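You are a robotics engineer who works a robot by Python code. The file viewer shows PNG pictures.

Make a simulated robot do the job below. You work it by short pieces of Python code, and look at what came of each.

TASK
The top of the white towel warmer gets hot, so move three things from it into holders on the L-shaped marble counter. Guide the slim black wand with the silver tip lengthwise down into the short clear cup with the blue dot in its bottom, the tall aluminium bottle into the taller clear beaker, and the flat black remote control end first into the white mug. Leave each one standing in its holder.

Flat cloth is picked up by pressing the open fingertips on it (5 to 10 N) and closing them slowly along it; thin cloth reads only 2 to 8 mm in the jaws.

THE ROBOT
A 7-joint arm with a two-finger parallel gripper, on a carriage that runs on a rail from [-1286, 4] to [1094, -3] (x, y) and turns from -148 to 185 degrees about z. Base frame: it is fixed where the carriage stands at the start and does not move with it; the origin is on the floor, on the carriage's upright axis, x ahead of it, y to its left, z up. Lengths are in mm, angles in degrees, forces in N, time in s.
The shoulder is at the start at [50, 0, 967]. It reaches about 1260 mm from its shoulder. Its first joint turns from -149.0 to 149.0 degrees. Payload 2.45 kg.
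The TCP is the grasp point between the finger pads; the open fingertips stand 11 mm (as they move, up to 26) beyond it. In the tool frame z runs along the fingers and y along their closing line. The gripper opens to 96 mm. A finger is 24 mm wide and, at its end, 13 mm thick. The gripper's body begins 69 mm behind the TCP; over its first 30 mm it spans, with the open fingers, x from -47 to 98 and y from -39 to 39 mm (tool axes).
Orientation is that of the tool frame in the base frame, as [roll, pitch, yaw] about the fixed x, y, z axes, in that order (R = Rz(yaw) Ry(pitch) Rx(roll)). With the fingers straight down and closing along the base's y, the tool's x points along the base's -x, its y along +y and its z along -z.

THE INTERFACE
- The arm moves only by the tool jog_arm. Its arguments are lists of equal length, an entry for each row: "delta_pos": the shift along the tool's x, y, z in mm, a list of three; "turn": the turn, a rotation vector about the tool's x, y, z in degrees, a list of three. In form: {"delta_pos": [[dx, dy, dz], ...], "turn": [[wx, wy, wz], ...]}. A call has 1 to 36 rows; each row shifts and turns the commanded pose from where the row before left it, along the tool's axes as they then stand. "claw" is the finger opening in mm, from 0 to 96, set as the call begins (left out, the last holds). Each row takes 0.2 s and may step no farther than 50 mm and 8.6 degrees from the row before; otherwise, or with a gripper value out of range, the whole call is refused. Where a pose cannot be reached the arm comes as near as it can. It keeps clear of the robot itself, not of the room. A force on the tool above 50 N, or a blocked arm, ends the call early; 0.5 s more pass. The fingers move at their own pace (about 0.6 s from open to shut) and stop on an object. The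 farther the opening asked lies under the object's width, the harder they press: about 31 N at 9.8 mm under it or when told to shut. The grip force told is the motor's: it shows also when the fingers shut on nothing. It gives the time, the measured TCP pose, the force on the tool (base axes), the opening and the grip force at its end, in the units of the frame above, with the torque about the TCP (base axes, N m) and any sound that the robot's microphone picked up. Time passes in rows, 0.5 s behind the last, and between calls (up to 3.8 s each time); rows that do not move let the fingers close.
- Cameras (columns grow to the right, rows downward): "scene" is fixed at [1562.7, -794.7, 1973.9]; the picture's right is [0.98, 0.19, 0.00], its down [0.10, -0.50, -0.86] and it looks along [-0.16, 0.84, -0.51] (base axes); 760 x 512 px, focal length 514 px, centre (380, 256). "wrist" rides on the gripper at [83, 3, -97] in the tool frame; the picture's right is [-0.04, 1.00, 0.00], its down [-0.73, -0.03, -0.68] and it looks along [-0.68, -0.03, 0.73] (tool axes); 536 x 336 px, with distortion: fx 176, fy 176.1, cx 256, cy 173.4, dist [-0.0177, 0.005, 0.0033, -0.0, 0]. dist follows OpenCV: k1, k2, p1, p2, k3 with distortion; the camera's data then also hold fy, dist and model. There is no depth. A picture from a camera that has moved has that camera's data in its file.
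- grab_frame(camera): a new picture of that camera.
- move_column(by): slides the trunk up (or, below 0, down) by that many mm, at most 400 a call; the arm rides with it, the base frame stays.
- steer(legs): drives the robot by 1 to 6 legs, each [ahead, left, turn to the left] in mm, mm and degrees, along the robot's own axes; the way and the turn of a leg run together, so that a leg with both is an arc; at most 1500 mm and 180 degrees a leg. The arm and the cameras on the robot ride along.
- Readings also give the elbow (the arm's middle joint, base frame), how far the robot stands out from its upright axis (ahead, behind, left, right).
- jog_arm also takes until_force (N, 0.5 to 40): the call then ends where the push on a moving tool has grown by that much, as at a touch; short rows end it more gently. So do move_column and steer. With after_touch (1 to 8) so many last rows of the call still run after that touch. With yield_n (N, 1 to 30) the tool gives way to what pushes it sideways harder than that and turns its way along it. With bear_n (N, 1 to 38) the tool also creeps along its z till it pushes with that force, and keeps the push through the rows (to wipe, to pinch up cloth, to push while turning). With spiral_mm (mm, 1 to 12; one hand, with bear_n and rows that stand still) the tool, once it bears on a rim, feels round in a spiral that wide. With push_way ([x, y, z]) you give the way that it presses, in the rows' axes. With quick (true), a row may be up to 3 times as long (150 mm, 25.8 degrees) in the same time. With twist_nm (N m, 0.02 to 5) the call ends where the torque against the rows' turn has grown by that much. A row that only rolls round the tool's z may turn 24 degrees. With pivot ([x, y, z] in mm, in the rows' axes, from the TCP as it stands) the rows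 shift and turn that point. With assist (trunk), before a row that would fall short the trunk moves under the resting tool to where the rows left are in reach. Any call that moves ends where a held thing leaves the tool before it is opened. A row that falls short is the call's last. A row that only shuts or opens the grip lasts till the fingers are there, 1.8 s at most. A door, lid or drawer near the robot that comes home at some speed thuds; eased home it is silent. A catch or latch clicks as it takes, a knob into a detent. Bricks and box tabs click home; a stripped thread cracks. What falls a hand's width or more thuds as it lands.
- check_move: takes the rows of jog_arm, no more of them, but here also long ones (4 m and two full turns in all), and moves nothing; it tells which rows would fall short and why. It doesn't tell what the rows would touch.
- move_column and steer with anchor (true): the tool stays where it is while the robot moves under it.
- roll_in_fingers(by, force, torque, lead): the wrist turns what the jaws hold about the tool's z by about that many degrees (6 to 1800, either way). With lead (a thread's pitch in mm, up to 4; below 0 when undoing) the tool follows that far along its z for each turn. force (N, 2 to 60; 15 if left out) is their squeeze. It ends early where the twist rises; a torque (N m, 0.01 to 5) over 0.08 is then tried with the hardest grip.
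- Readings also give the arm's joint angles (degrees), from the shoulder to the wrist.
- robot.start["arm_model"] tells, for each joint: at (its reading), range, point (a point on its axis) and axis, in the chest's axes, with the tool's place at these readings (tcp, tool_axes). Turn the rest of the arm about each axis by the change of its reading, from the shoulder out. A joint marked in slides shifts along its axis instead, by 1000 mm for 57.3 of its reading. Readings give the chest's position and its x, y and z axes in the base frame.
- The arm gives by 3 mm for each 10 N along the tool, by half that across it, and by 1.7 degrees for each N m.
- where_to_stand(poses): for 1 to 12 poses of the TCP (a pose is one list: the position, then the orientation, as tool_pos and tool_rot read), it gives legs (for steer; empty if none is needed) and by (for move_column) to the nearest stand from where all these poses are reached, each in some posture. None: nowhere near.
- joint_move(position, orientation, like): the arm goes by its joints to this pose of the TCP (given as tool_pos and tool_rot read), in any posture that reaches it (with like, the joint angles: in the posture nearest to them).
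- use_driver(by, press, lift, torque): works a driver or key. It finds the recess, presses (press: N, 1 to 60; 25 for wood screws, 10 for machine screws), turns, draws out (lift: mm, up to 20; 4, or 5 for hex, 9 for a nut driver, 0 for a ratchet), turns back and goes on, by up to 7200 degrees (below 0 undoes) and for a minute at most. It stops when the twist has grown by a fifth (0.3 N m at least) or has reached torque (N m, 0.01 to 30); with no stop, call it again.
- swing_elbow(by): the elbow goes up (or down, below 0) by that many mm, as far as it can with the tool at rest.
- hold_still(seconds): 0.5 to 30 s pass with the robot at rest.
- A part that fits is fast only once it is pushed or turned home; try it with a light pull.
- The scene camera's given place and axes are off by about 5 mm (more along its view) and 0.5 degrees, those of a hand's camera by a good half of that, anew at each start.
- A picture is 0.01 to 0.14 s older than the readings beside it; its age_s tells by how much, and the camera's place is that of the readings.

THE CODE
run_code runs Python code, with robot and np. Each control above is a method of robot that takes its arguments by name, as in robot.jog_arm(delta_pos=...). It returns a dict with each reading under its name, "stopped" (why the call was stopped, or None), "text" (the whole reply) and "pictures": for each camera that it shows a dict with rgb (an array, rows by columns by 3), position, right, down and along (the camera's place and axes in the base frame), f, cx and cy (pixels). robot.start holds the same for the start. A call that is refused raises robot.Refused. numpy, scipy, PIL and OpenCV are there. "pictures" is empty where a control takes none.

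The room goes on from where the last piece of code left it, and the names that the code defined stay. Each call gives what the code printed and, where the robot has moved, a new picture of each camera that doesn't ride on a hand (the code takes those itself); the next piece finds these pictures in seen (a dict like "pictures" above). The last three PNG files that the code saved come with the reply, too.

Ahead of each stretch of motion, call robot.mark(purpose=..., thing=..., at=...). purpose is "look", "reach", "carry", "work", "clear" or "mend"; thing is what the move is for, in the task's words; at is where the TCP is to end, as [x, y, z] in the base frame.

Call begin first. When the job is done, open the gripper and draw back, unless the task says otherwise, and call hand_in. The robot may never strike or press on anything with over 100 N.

Request:
begin()

```text
The code runs in /workdir/runs/start0.
time: 0.0
tool_pos: [212.8, 508.3, 1000.8]
tool_rot: [-179.9, 0.0, 179.9]
ft_force: [0.0, -0.2, 0.1]
ft_torque: [-0.01, -0.02, -0.02]
opening: 96.1
finger_force: 0.1
joint angles: [-72.2, 115.1, 3.7, 3.7, 0.0, -115.0, 72.3]
elbow: [185.5, 423.6, 1175.2]
trunk travel left (down, up): [-472.0, 238.0]
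robot x, y, heading: [-2.7, -1.5, -0.3]
stands out: [1305.0, 1496.0, 578.0, 218.0]
chest position: [0.9, -0.0, 967.4]
chest axes: [[1.0, 0.0, 0.0], [0.0, 1.0, 0.0], [0.0, 0.0, 1.0]]
at 0 s; pictures: scene
```

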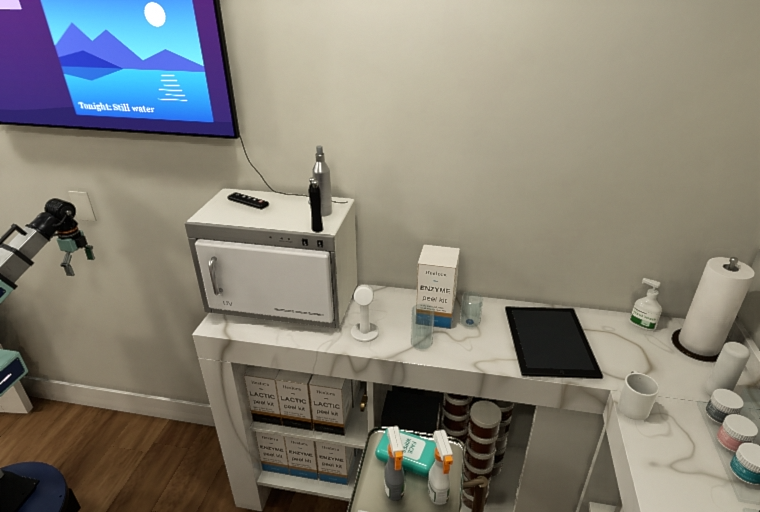

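```python
from PIL import Image
import cv2
s=robot.start
for k,v in s.items():
    if k!='pictures': print(k,v)
p=s['pictures']['scene']
print({k:v for k,v in p.items() if k!='rgb'})
im=Image.fromarray(p['rgb'])
im.crop((170,120,400,350)).resize((1150,1150),Image.LANCZOS).save('a.png')
im.crop((340,220,700,460)).resize((1440,960),Image.LANCZOS).save('b.png')
w=robot.grab_frame(camera='wrist')
print(w['text'])
pw=w['pictures']['wrist']
print({k:v for k,v in pw.items() if k!='rgb'})
Image.fromarray(pw['rgb']).resize((1072,672)).save('c.png')
```

```text
stopped None
text time: 0.0
tool_pos: [212.8, 508.3, 1000.8]
tool_rot: [-179.9, 0.0, 179.9]
ft_force: [0.0, -0.2, 0.1]
ft_torque: [-0.01, -0.02, -0.02]
opening: 96.1
finger_force: 0.1
joint angles: [-72.2, 115.1, 3.7, 3.7, 0.0, -115.0, 72.3]
elbow: [185.5, 423.6, 1175.2]
trunk travel left (down, up): [-472.0, 238.0]
robot x, y, heading: [-2.7, -1.5, -0.3]
stands out: [1305.0, 1496.0, 578.0, 218.0]
chest position: [0.9, -0.0, 967.4]
chest axes: [[1.0, 0.0, 0.0], [0.0, 1.0, 0.0], [0.0, 0.0, 1.0]]
time 0.0
tool_pos [212.8, 508.3, 1000.8]
tool_rot [-179.9, 0.0, 179.9]
ft_force [0.0, -0.2, 0.1]
ft_torque [-0.01, -0.02, -0.02]
opening 96.1
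finger_force 0.1
joint angles [-72.2, 115.1, 3.7, 3.7, 0.0, -115.0, 72.3]
elbow [185.5, 423.6, 1175.2]
trunk travel left (down, up) [-472.0, 238.0]
robot x, y, heading [-2.7, -1.5, -0.3]
stands out [1305.0, 1496.0, 578.0, 218.0]
chest position [0.9, -0.0, 967.4]
chest axes [[1.0, 0.0, 0.0], [0.0, 1.0, 0.0], [0.0, 0.0, 1.0]]
arm_model {'at': [-72.21, 115.06, 3.69, 3.69, 0.01, -115.04, 72.3], 'range': [[-147.0, 147.0], [38.0, 138.0], [0.0, 17.0], [0.0, 17.0], [-164.0, 164.0], [-115.0, 115.0], [-172.0, 172.0]], 'point': [[50.0, 0.0, -130.0], [50.0, 0.0, 0.0], [161.9, 348.9, 171.3], [185.3, 421.7, 207.1], [185.3, 421.7, 207.1], [213.0, 507.9, 249.4], [213.0, 508.0, 184.4]], 'axis': [[0.0, 0.0, -1.0], [0.9522, -0.3055, 0.0], [0.2768, 0.8626, 0.4236], [0.2768, 0.8626, 0.4236], [0.2768, 0.8626, 0.4236], [0.9522, -0.3055, -0.0001], [0.0, 0.0003, -1.0]], 'slides': [False, False, True, True, False, False, False], 'tcp': [213.0, 508.0, 32.8], 'tool_axes': [[-1.0, 0.0014, 0.0], [0.0014, 1.0, 0.0003], [0.0, 0.0003, -1.0]]}
{'position': array([1562.7, -794.7, 1973.9]), 'right': array([0.9817, 0.1906, 0.    ]), 'down': array([ 0.0979, -0.5041, -0.8581]), 'along': array([-0.1636,  0.8423, -0.5135]), 'f': 514.4, 'cx': 380.0, 'cy': 256.0, 'age_s': 0.08}
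taken
{'position': array([ 131. ,  510.7, 1098.1]), 'right': array([4.190e-02, 9.991e-01, 7.000e-04]), 'down': array([ 0.7339, -0.0312,  0.6785]), 'along': array([ 0.678 , -0.028 , -0.7346]), 'f': 176.0, 'cx': 256.0, 'cy': 173.4, 'fy': 176.1, 'dist': array([-0.0177,  0.005 ,  0.0033, -0.    ,  0.    ]), 'model': 'radial', 'age_s': 0.05}
at 0 s; pictures: a.png, b.png, c.png
```

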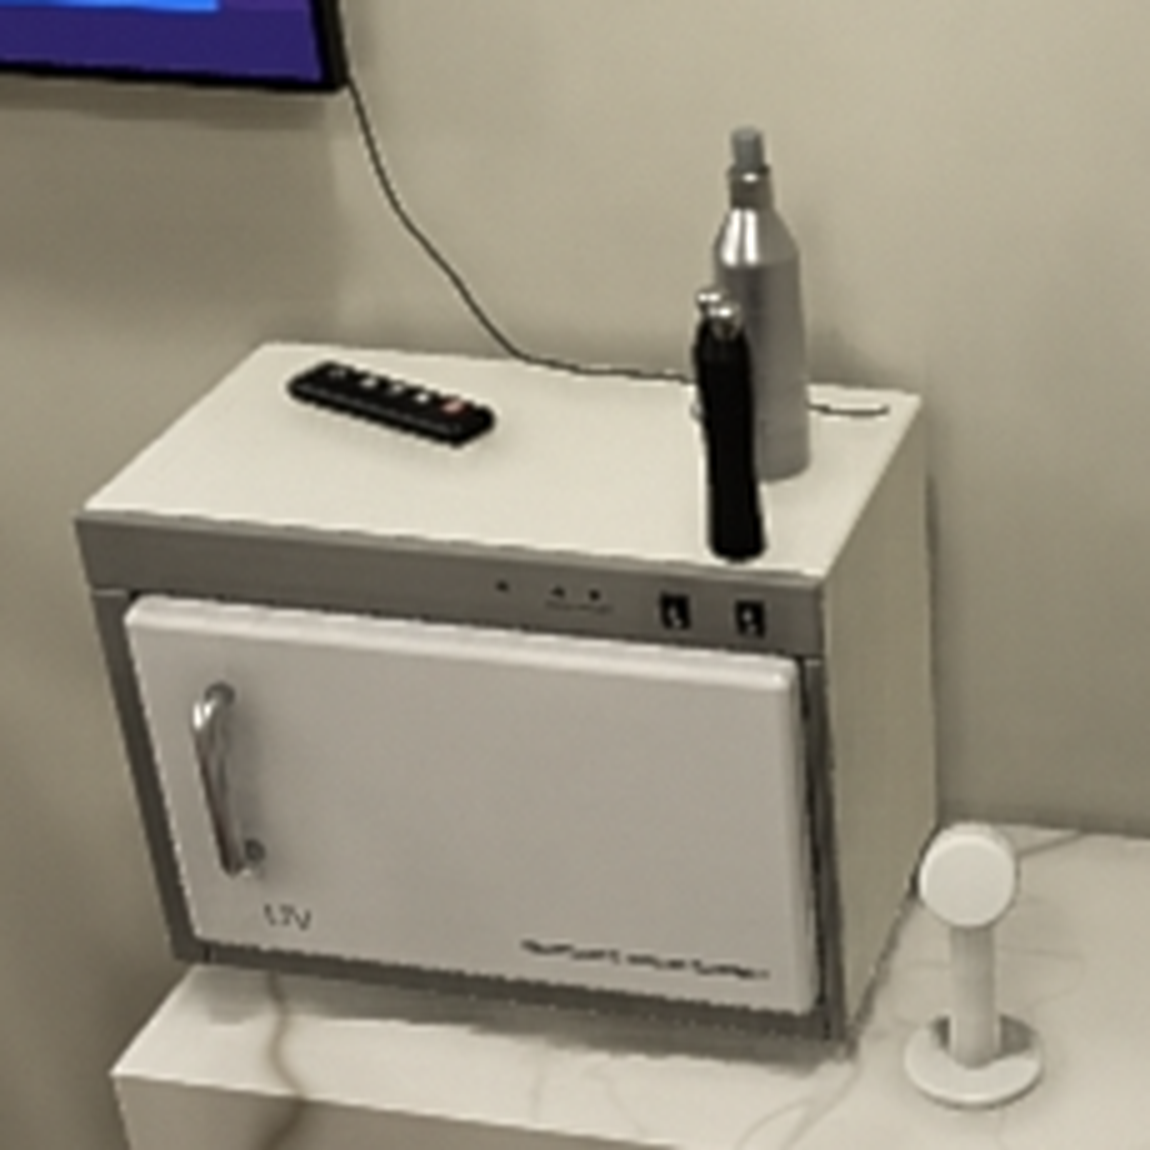

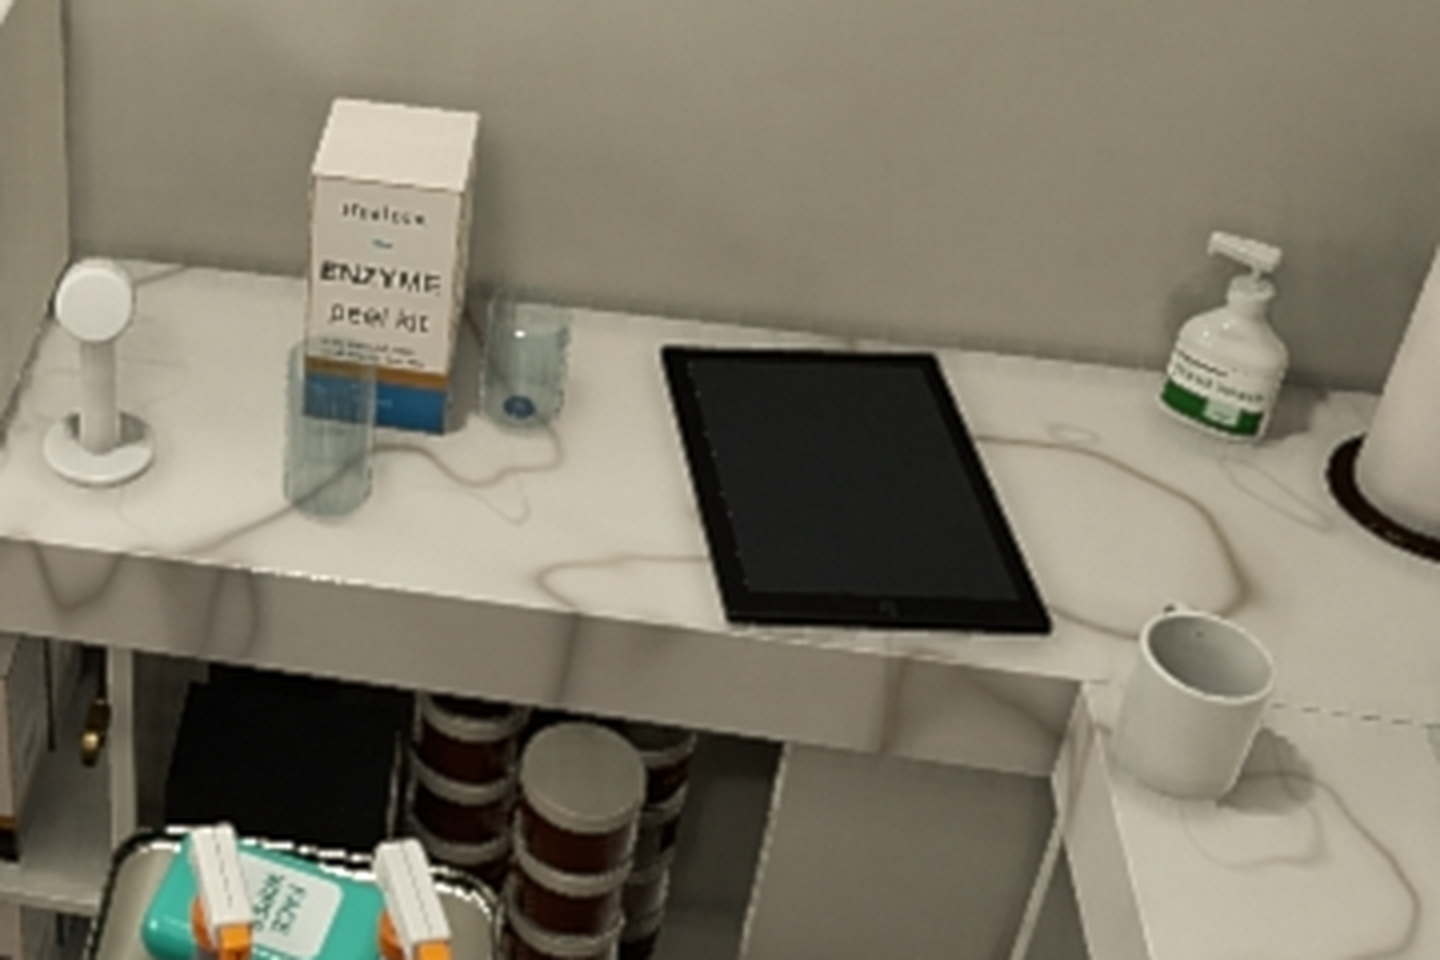

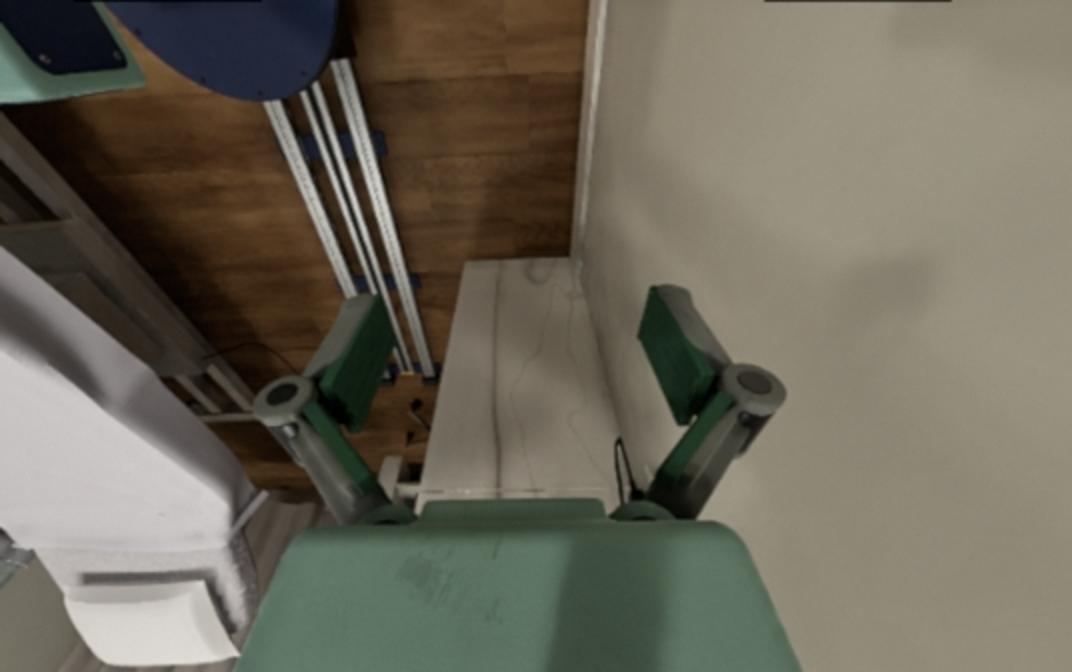

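```python
from scipy.spatial.transform import Rotation as Rot
from scipy.optimize import least_squares
def ray(p,u,v):
    if 'dist' in p:
        K=np.array([[p['f'],0,p['cx']],[0,p['fy'],p['cy']],[0,0,1.]])
        x,y=cv2.undistortPointsIter(np.array([[[u,v]]],float),K,np.array(p['dist'],float),None,None,(3,100,1e-9))[0,0]
    else:
        x=(u-p['cx'])/p['f'];y=(v-p['cy'])/p['f']
    d=np.array(p['along'])+x*np.array(p['right'])+y*np.array(p['down'])
    return np.array(p['position'],float),d/np.linalg.norm(d)
def hit(p,u,v,val,ax=2):
    o,d=ray(p,u,v);return o+d*(val-o[ax])/d[ax]
def proj(p,X):
    X=np.atleast_2d(np.array(X,float))-p['position']
    z=X@p['along'];x=X@p['right']/z;y=X@p['down']/z
    if 'dist' in p:
        k1,k2,p1,p2,k3=p['dist'];r=x*x+y*y;g=1+k1*r+k2*r*r+k3*r**3
        x,y=x*g+2*p1*x*y+p2*(r+2*x*x),y*g+p1*(r+2*y*y)+2*p2*x*y
    return np.c_[p['cx']+p['f']*x,p['cy']+p.get('fy',p['f'])*y].squeeze()
def tri(obs):
    A=np.zeros((3,3));b=np.zeros(3)
    for p,u,v in obs:
        o,d=ray(p,u,v);M=np.eye(3)-np.outer(d,d);A+=M;b+=M@o
    X=np.linalg.solve(A,b)
    return X,[np.round(proj(p,X)-[u,v],1) for p,u,v in obs]
np.set_printoptions(precision=1,suppress=True)
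S0=p;W0=pw
def avg(cam,n=8):
    ps=[robot.grab_frame(camera=cam)['pictures'][cam] for i in range(n)]
    q=dict(ps[-1]);q['rgb']=np.mean([x['rgb'] for x in ps],0).round().astype(np.uint8);return q
from PIL import ImageDraw
def crop(p,box,sc,name,pts=None,lines=None,grid=10,gain=None):
    a=p['rgb']
    if gain is not None:
        a=np.clip((a.astype(float)-gain[0])*255/(gain[1]-gain[0]),0,255).astype(np.uint8)
    im=Image.fromarray(a).crop(box).resize((int((box[2]-box[0])*sc),int((box[3]-box[1])*sc)),Image.BICUBIC)
    d=ImageDraw.Draw(im)
    T=lambda u,v:((u-box[0]+.5)*sc,(v-box[1]+.5)*sc)
    if grid:
        for u in range((box[0]//grid+1)*grid,box[2],grid):
            x,_=T(u,0);d.line([(x,0),(x,8)],fill='red');d.text((x-8,9),str(u),fill='red')
        for v in range((box[1]//grid+1)*grid,box[3],grid):
            _,y=T(0,v);d.line([(0,y),(8,y)],fill='red');d.text((9,y-5),str(v),fill='red')
    if pts is not None:
        for u,v in np.atleast_2d(pts):
            x,y=T(u,v);d.ellipse([x-2,y-2,x+2,y+2],fill='magenta')
    for L in lines or []:
        d.line([T(*q) for q in L],fill='lime')
    im.save(name)
print('wall floor W',hit(W0,571/2,255/2,0),hit(W0,589/2,10/2,0))
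print('counter floor W',hit(W0,465/2,262/2,0),hit(W0,570/2,257/2,0))
print('wall floor S',hit(S0,210,424,0),hit(S0,40,398,0))
print('counter floor S',hit(S0,236,506,0))
print('counter top corner',tri([(S0,192,334),(W0,418/2,491/2)]))
S1=avg('scene',16)
crop(S1,(0,0,760,512),2,'a.png',grid=50)
crop(S1,(215,135,365,245),9,'b.png')
crop(S1,(395,235,505,365),9,'c.png')
```

```text
wall floor W [724.3 689.1   0. ] [106.9 687.7   0. ]
counter floor W [735.8 322.2   0. ] [731.8 686.2   0. ]
wall floor S [428.6 733.9   0. ] [-503.4  723.6    0. ]
counter floor S [733.6 359.1   0. ]
counter top corner (array([681.7, 366.3, 860.9]), [array([-7.5,  8.1]), array([8.3, 7. ])])
at 0 s; pictures: a.png, b.png, c.png
```

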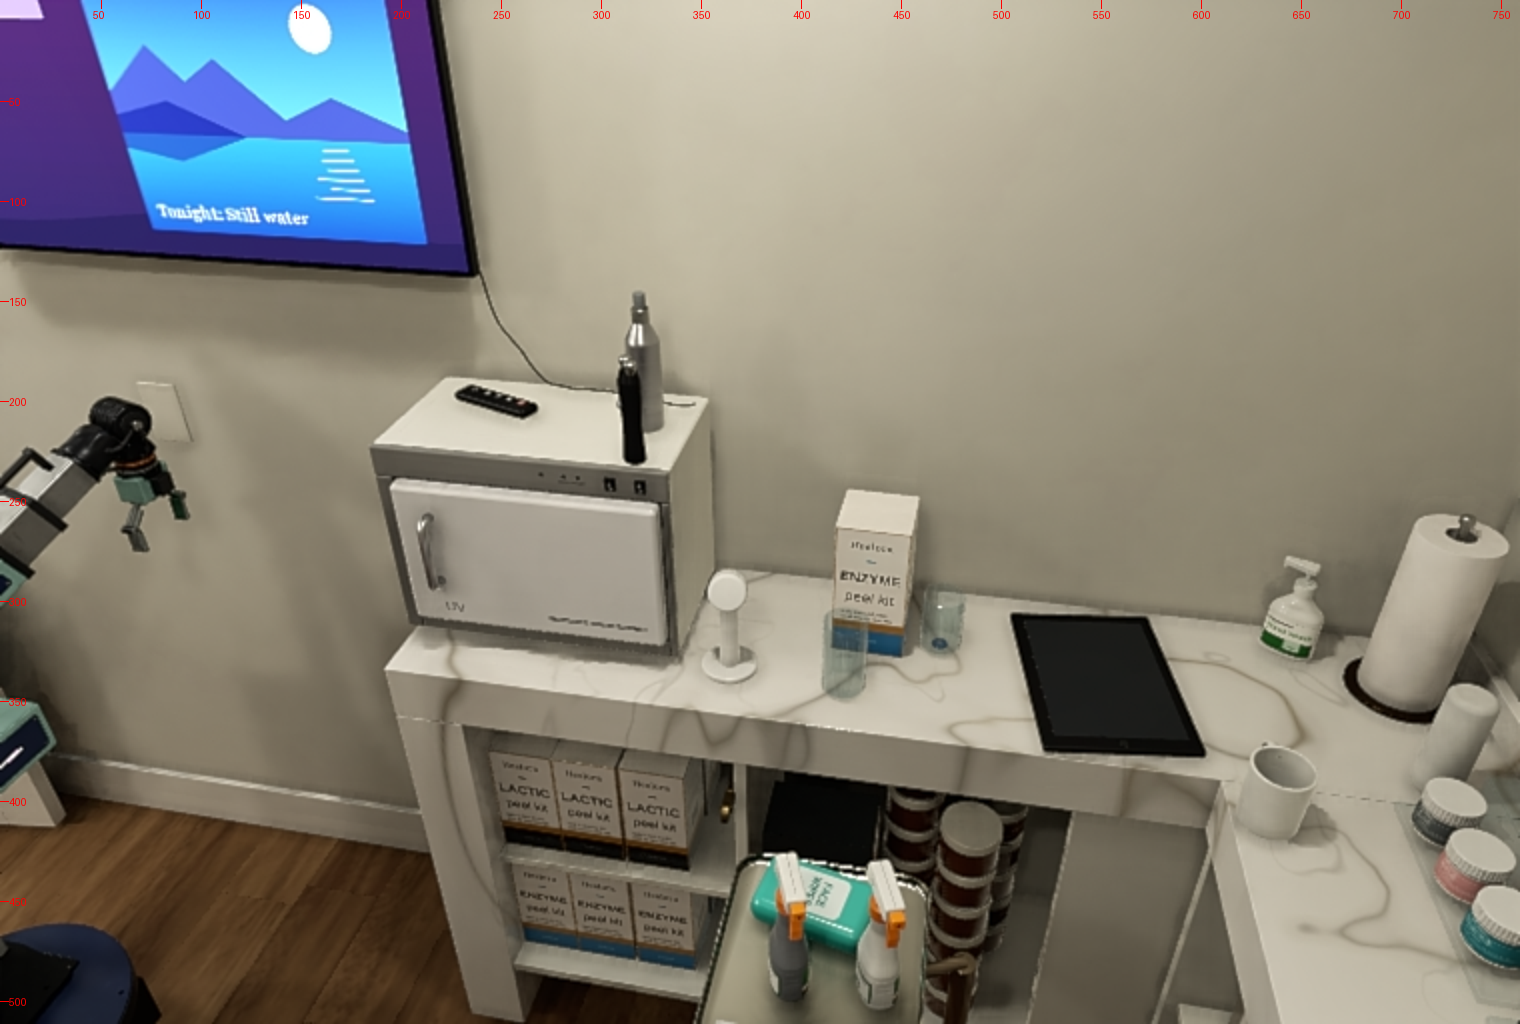

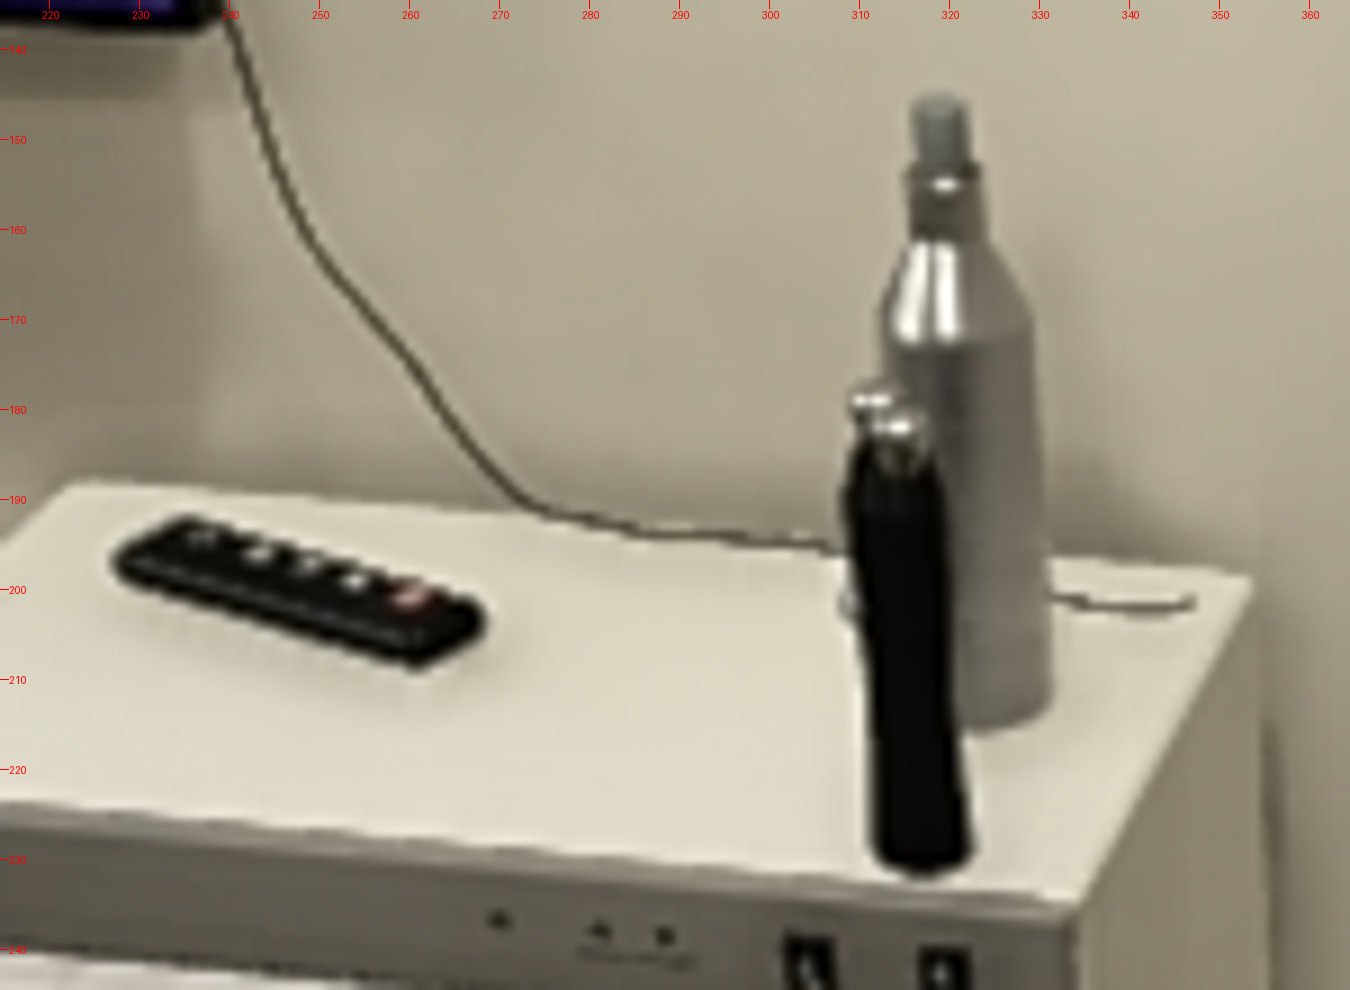

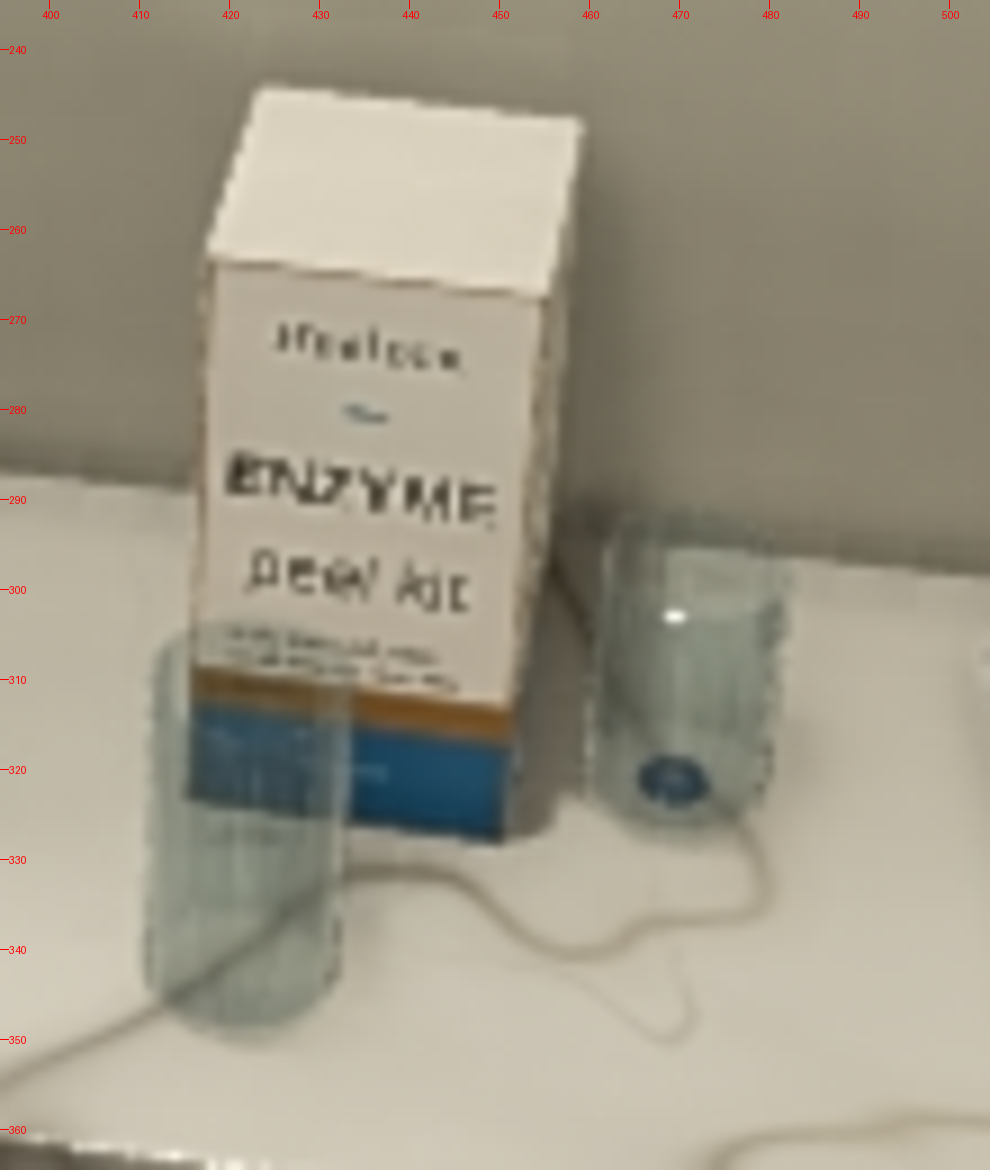

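```python
W1=avg('wrist',8)
def pose(r):
    return np.array(r['tool_pos'],float),Rot.from_euler('xyz',r['tool_rot'],degrees=True).as_matrix()
P,R=pose(s)
pts=[P+R@np.array(q) for q in [(12,48,11),(-12,48,11),(12,-48,11),(-12,-48,11),(12,-61,11),(-12,-61,11),(0,0,-216.6),(0,0,-151.6),(83,3,-97),(-47,-39,-69),(-47,39,-69)]]
crop(S1,(20,185,120,290),10,'a.png',pts=proj(S1,pts))
crop(W1,(170,100,350,270),6,'b.png')
crop(S1,(170,320,290,512),6,'c.png')
print(tri([(S0,199,358),(W0,418/2,491/2)]))
```

```text
(array([735. , 329.7, 820.6]), [array([-2.8,  3. ]), array([2.7, 2.2])])
at 0 s; pictures: a.png, b.png, c.png
```

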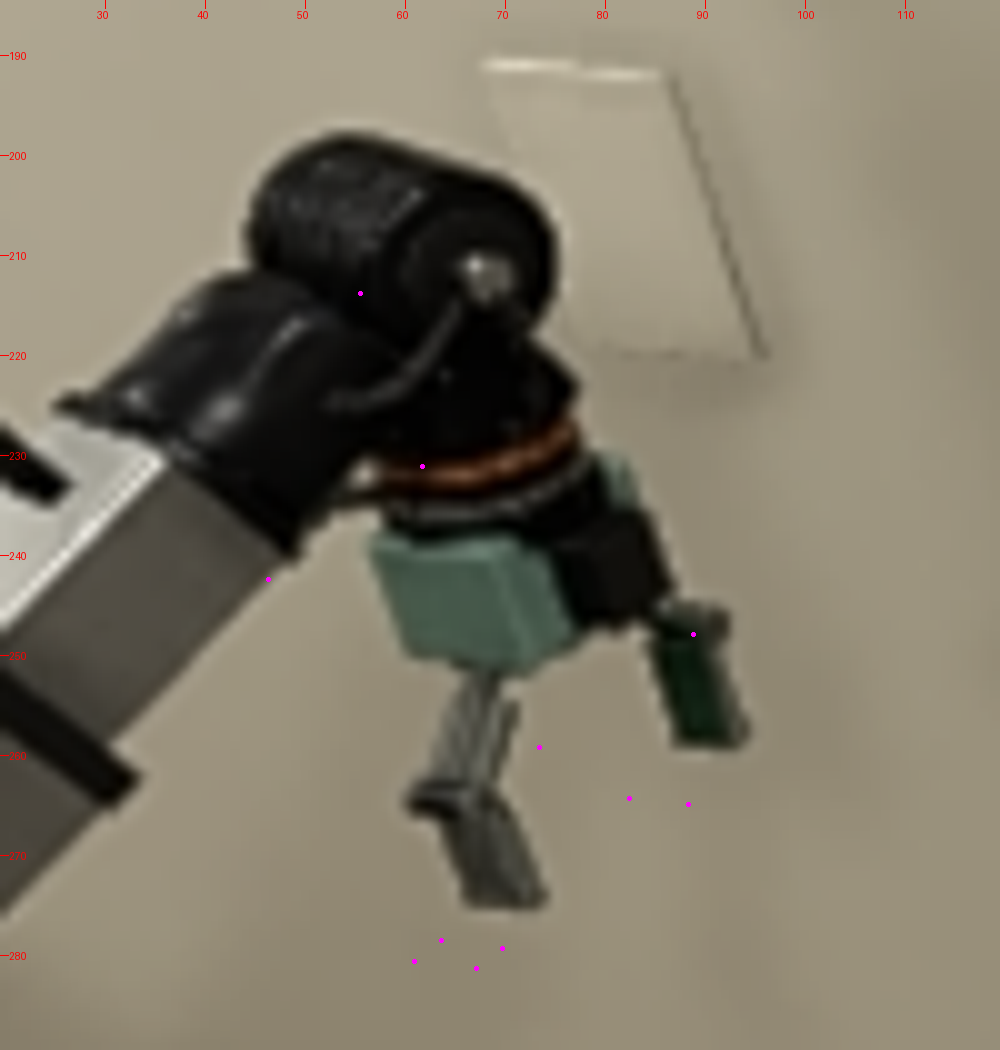

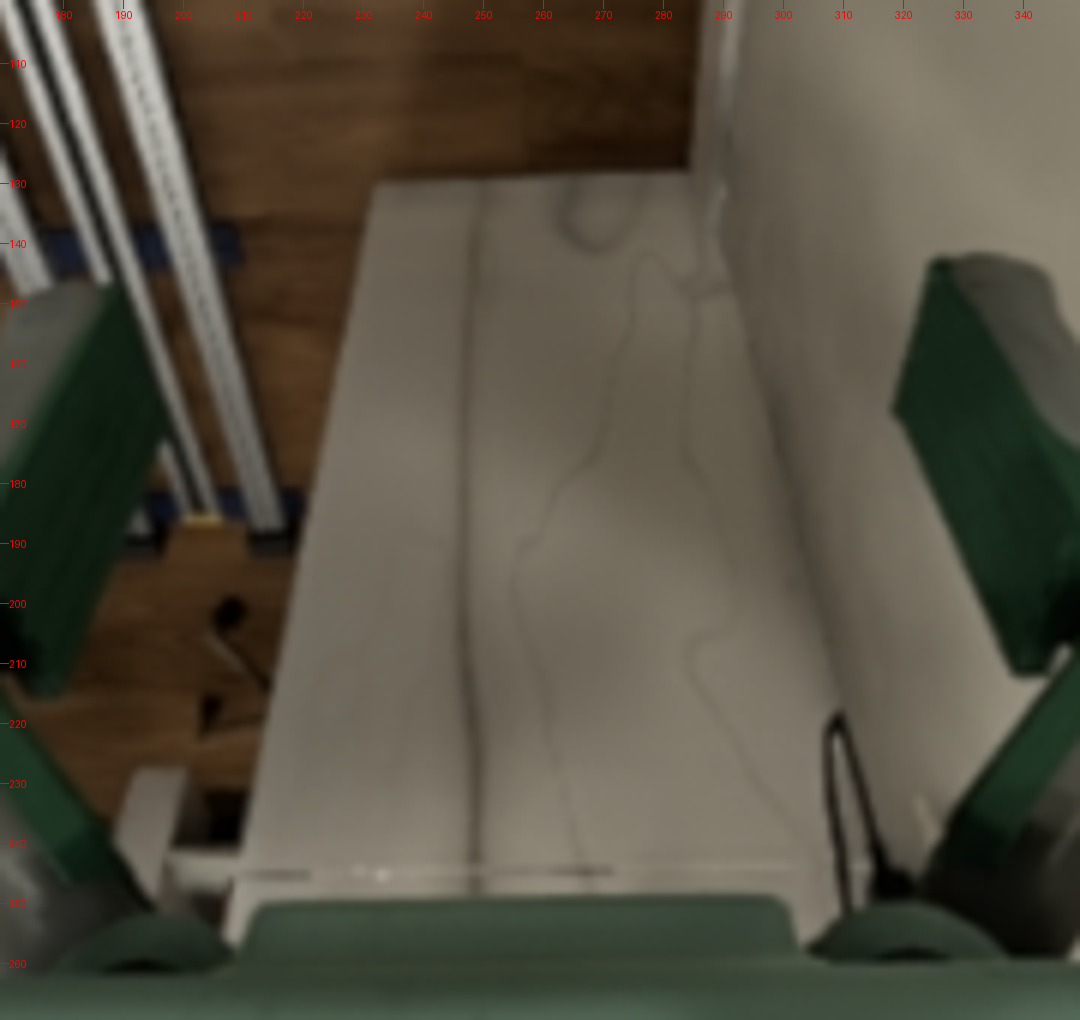

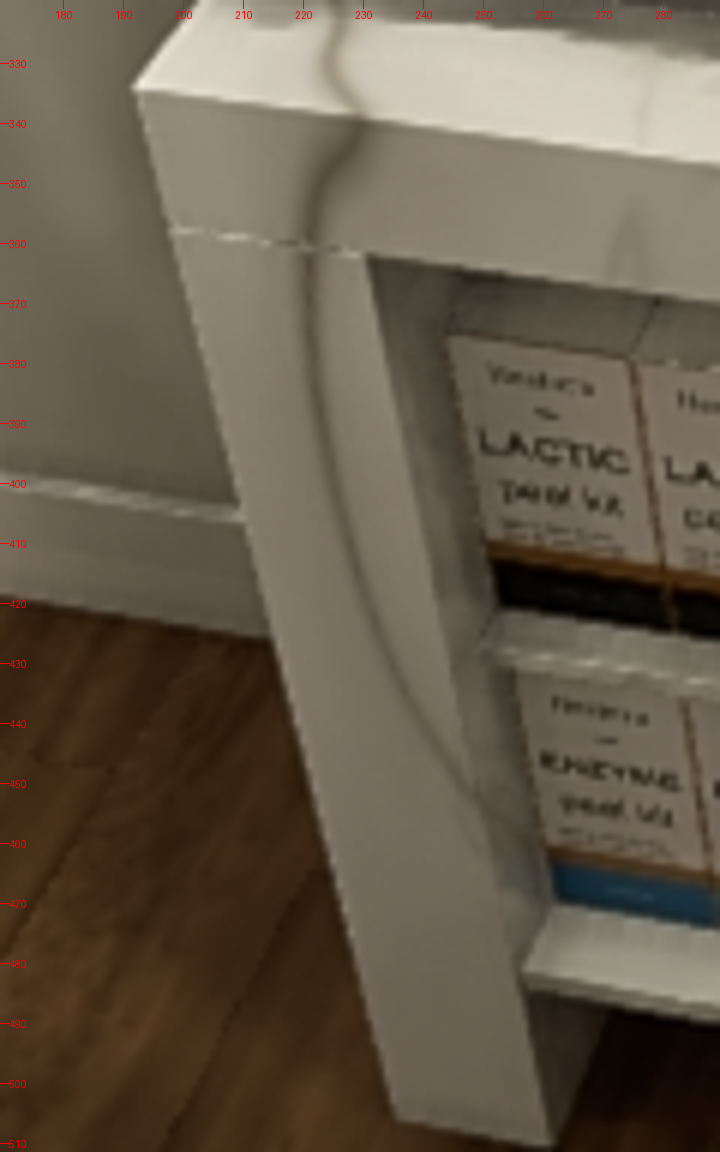

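```python
def corr(p,rv,dp):
    q=dict(p);M=Rot.from_rotvec(np.radians(rv)).as_matrix()
    for k in('right','down','along'):q[k]=M@np.array(p[k])
    q['position']=np.array(p['position'])+dp;return q
print(proj(W1,pts[:4]))
def res(x):
    S=corr(S1,x[:3],x[3:6]);W=corr(W1,R@x[6:9],R@x[9:12])
    cx,cy,zs,zt,yaw,yw=x[12:18];a=np.radians(yaw);ex=np.array([np.cos(a),np.sin(a),0]);ey=np.array([-np.sin(a),np.cos(a),0])
    r=[x[:3]/.5,x[3:6]/6,x[6:9]/.3,x[9:12]/3]
    r.append((proj(S,[pts[0],pts[1],pts[4],pts[5]])-np.array([[87,259],[93,259.6],[66.3,275.2],[72.5,275.7]])).ravel()/1.)
    r.append((proj(S,[[cx,cy,0],[cx,cy,zs],[cx,cy,zt]])-np.array([[235.3,505.7],[197.7,357.5],[191.5,334]])).ravel()/.6)
    r.append((proj(W,[[cx,cy,0],[cx,cy,zs]])-np.array([[231.7,130],[208.3,245.3]])).ravel()/.6)
    r.append((proj(W,pts[:4])-np.array([[324.5,142.5],[318,168],[189,146.5],[198,171.5]])).ravel()/3)
    C=np.array([cx,cy,0])
    r.append([(hit(S,610,390.2,zt)-C)@ey/3,(hit(S,290,347,zt)-C)@ey/3,((hit(S,214,426,0)-C)@ey-yw)/6,((hit(S,172,419,0)-C)@ey-yw)/6,((hit(W,284.5,128,0)-C)@ey-yw)/5,((hit(W,294,5,0)-C)@ey-yw)/7,(hit(W,284.5,128,0)-C)@ex/5])
    return np.concatenate(r)
o=least_squares(res,np.r_[np.zeros(12),735,330,820,900,0,370])
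print(np.round(o.x,2).tolist(),o.fun)
S=corr(S1,o.x[:3],o.x[3:6]);zt=o.x[15]
for n,u,v in [('cup',469.3,321.3),('beaker',421.3,341.5),('box fl',415.5,323.5),('box fr',450.5,328),('wall',400,286.5),('wall2',500,297.5),('mug base',634,408),('inner corner',610,390),('lamp',364.5,331),('warmer fr',339,331),('towel',698,345),('tall cup',716,388)]:
    print(n,hit(S,u,v,zt))
```

```text
[[323.5 140.5]
 [317.1 166. ]
 [191.  145.2]
 [199.4 169.7]]
[-0.71, 0.15, 0.21, -0.79, -3.36, 1.16, -0.05, 0.05, -0.16, -0.21, 0.14, 2.05, 725.58, 321.66, 813.68, 913.35, -0.05, 362.49] [-1.4  0.3  0.4 -0.1 -0.6  0.2 -0.2  0.2 -0.5 -0.1  0.   0.7  0.3 -0.2
  0.1 -0.1 -0.1 -0.1 -0.2  0.1  0.1  0.5 -0.3 -0.1  0.1 -0.1  0.2 -0.1
  0.4 -0.  -0.3 -0.1 -0.3 -0.1  0.2  0.   0.  -0.1 -0.1  0.2 -0.2 -0.1
  0.1  0.2 -0.1]
cup [1586.5  551.   913.4]
beaker [1445.4  423.   913.4]
box fl [1415.7  506.8  913.4]
box fr [1529.   505.3  913.4]
wall [1332.4  704.   913.4]
wall2 [1684.8  703.2  913.4]
mug base [2033.1  265.6  913.4]
inner corner [1982.2  321.   913.4]
lamp [1261.3  438.9  913.4]
warmer fr [1181.4  423.6  913.4]
towel [2279.1  566.6  913.4]
tall cup [2270.9  384.3  913.4]
at 0 s; pictures: none, as the robot has not moved
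```

```python
crop(S,(175,180,375,345),7,'a.png')
crop(S,(595,355,685,435),12,'b.png')
crop(S,(400,280,495,360),13,'c.png',gain=(60,220))
for y in (415,424,435):
    q=hit(S,334,234.7,y,1);print('warmer top fr',q)
    z=q[2]
    for n,u,v in [('fl',185,222),('bl',222.5,188),('br',353.5,198.7),('wand',317,229),('bottle',323,211.5),('rem fl',227.5,198.5),('rem fr',261,209),('rem br',268,205)]:
        print('  ',n,hit(S,u,v,z))
```

```text
warmer top fr [1186.4  415.  1270. ]
   fl [ 734.   407.7 1270. ]
   bl [ 732.9  655.4 1270. ]
   br [1184.3  654.7 1270. ]
   wand [1129.5  438.3 1270. ]
   bottle [1114.4  549.  1270. ]
   rem fl [ 785.8  581.8 1270. ]
   rem fr [ 921.3  530.2 1270. ]
   rem br [ 932.   560.8 1270. ]
warmer top fr [1183.6  424.  1264.8]
   fl [ 727.9  416.6 1264.8]
   bl [ 726.8  666.2 1264.8]
   br [1181.5  665.5 1264.8]
   wand [1126.2  447.5 1264.8]
   bottle [1111.   559.  1264.8]
   rem fl [ 780.1  592.  1264.8]
   rem fr [ 916.5  540.  1264.8]
   rem br [ 927.3  570.8 1264.8]
warmer top fr [1180.2  435.  1258.4]
   fl [ 720.4  427.5 1258.4]
   bl [ 719.3  679.4 1258.4]
   br [1178.   678.7 1258.4]
   wand [1122.3  458.7 1258.4]
   bottle [1107.   571.2 1258.4]
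   rem fl [ 773.   604.5 1258.4]
   rem fr [ 910.7  552.1 1258.4]
   rem br [ 921.6  583.2 1258.4]
at 0 s; pictures: a.png, b.png, c.png
```

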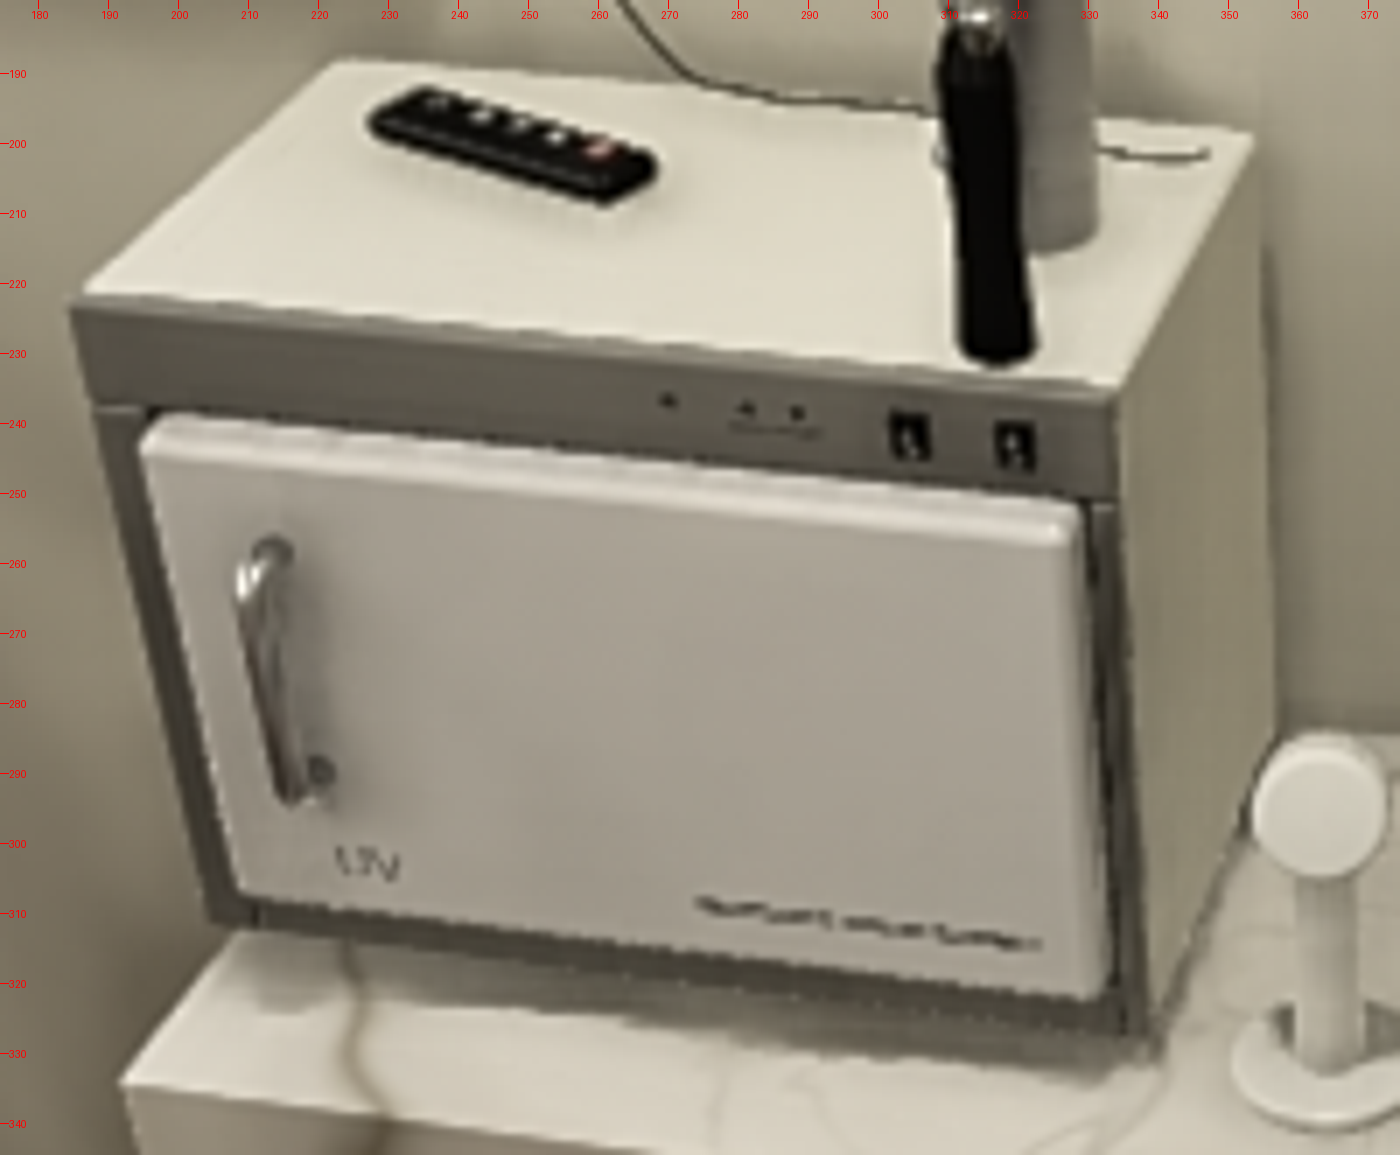

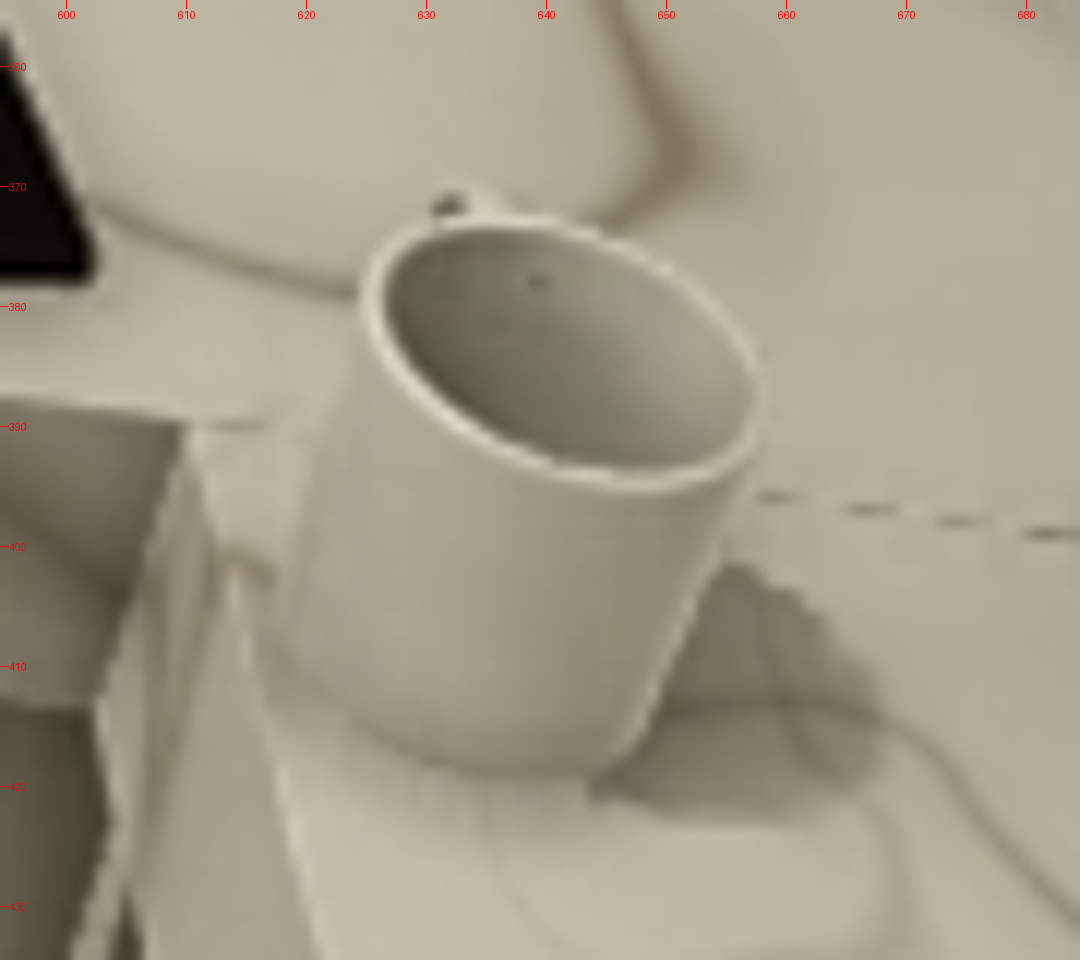

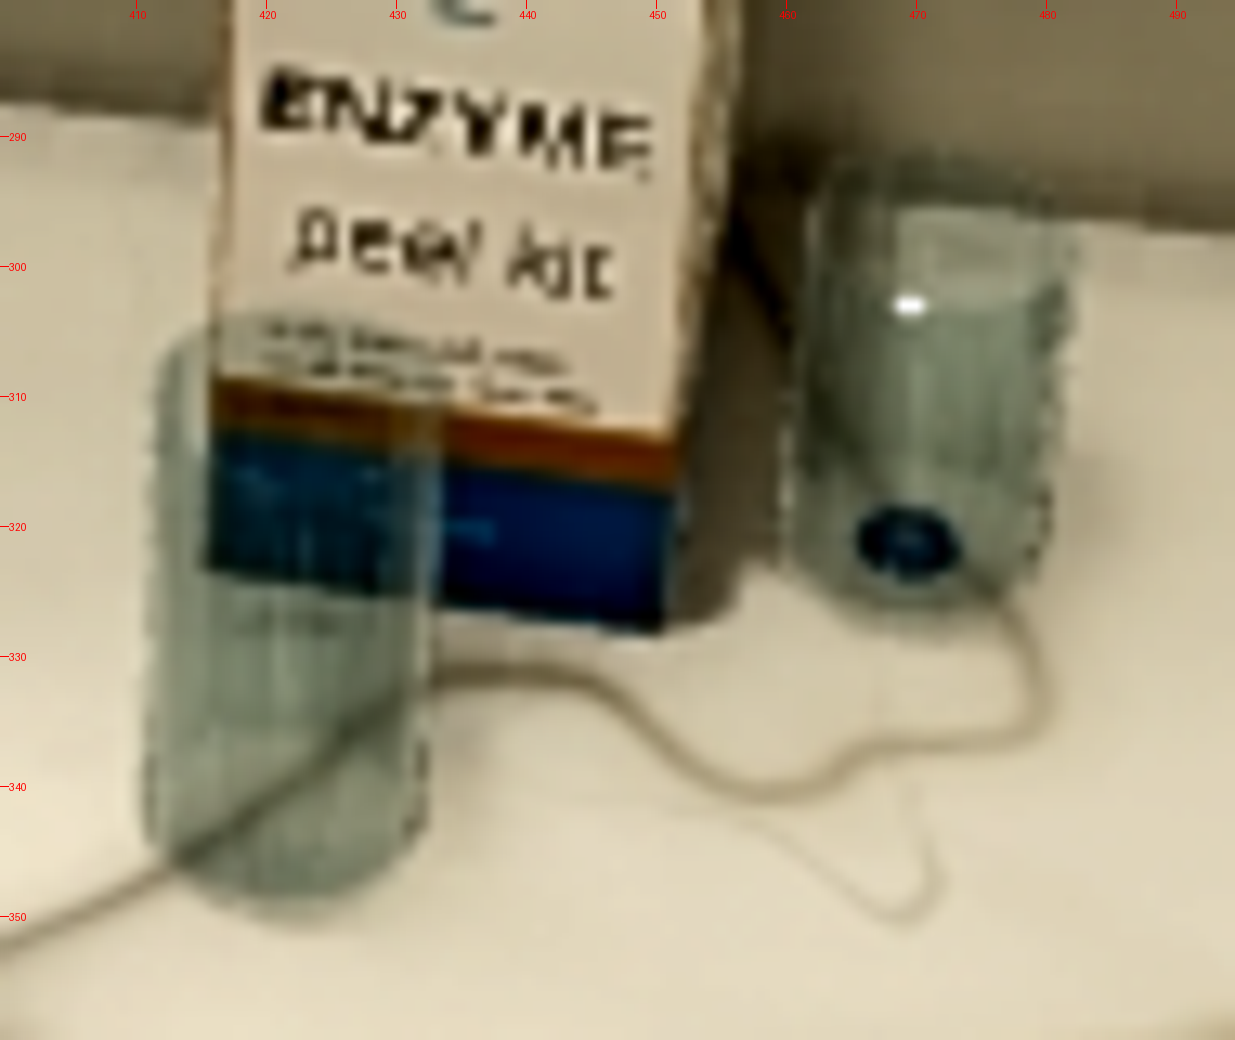

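```python
def circ(c,r,z,n=48):
    a=np.linspace(0,2*np.pi,n);return np.c_[c[0]+r*np.cos(a),c[1]+r*np.sin(a),np.full(n,z)]
print('wand top',hit(S,313,178,450,1),hit(S,313.5,187,450,1),'w',hit(S,311.3,228,450,1),hit(S,322.5,229,450,1),hit(S,311,212,450,1),hit(S,320.2,213,450,1),hit(S,308.3,191,450,1),hit(S,319.7,192,450,1))
print('bottle',hit(S,319,146,562,1),hit(S,319,153.5,562,1),hit(S,320,160.5,562,1),hit(S,312.2,169.5,562,1),hit(S,329.3,170.5,562,1))
print('cup rim',hit(S,472,297.5,548,1),hit(S,461.7,297,548,1),hit(S,482.5,298.5,548,1))
print('beaker rim',hit(S,422.5,310,423,1),hit(S,411,309,423,1),hit(S,434,311,423,1))
q=hit(S,455,267.5,505,1);print('box top',q,hit(S,459,248,q[2]),hit(S,423,244,q[2]))
print('mug',hit(S,641.3,384,265,1))
print('lamp top',hit(S,363,284,439,1))
print('TV',hit(S,239,138,650,1),hit(S,239,138,620,1))
print('towel top',hit(S,733,258,566,1),'cup top',hit(S,736,348,384,1))
for z in(700,750,800,850):print('trolley',z,hit(S,368,430,z),hit(S,464,438,z),hit(S,394,493,z),hit(S,439,497,z),hit(S,395,437,hit(S,394,493,z)[1],1))
crop(S,(595,355,685,435),12,'b.png',lines=[proj(S,circ((2033,265),42,z)) for z in (913,1008)])
crop(S,(400,280,495,360),13,'c.png',gain=(60,220),lines=[proj(S,circ((1586,548),33,z)) for z in (913,1005)]+[proj(S,circ((1445,423),35,z)) for z in (913,1033)])
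```

```text
wand top [1125.4  450.  1421.8] [1124.8  450.  1395.1] w [1108.3  450.  1265. ] [1142.   450.  1265.1] [1111.5  450.  1316.9] [1138.6  450.  1316.3] [1108.7  450.  1381.8] [1141.7  450.  1381.5]
bottle [1111.8  562.  1472.7] [1110.2  562.  1450.1] [1111.8  562.  1428.9] [1085.8  562.  1399.1] [1138.2  562.  1399.8]
cup rim [1586.8  548.  1011.4] [1554.7  548.  1009. ] [1619.4  548.  1012. ]
beaker rim [1444.4  423.  1035.8] [1409.9  423.  1034.5] [1478.6  423.  1037. ]
box top [1527.   505.  1144.3] [1531.2  621.4 1144.3] [1416.4  625.3 1144.3]
mug [2029.6  265.  1001.5]
lamp top [1260.5  439.  1095.1]
TV [ 823.   650.  1449.5] [ 838.3  620.  1460.4]
towel top [2275.4  566.  1226.7] cup top [2273.5  384.  1060.1]
trolley 700 [1313.8  233.8  700. ] [1603.1  259.6  700. ] [1427.7   42.   700. ] [1548.3   53.5  700. ] [1428.1   42.   927. ]
trolley 750 [1323.5  193.3  750. ] [1601.5  218.2  750. ] [1433.    9.  750.] [1548.9   20.1  750. ] [1433.4    9.   968.1]
trolley 800 [1333.2  152.9  800. ] [1599.8  176.7  800. ] [1438.2  -23.9  800. ] [1549.4  -13.3  800. ] [1438.6  -23.9 1009.2]
trolley 850 [1343.   112.4  850. ] [1598.2  135.2  850. ] [1443.5  -56.9  850. ] [1549.9  -46.7  850. ] [1443.8  -56.9 1050.3]
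at 0 s; pictures: b.png, c.png
```

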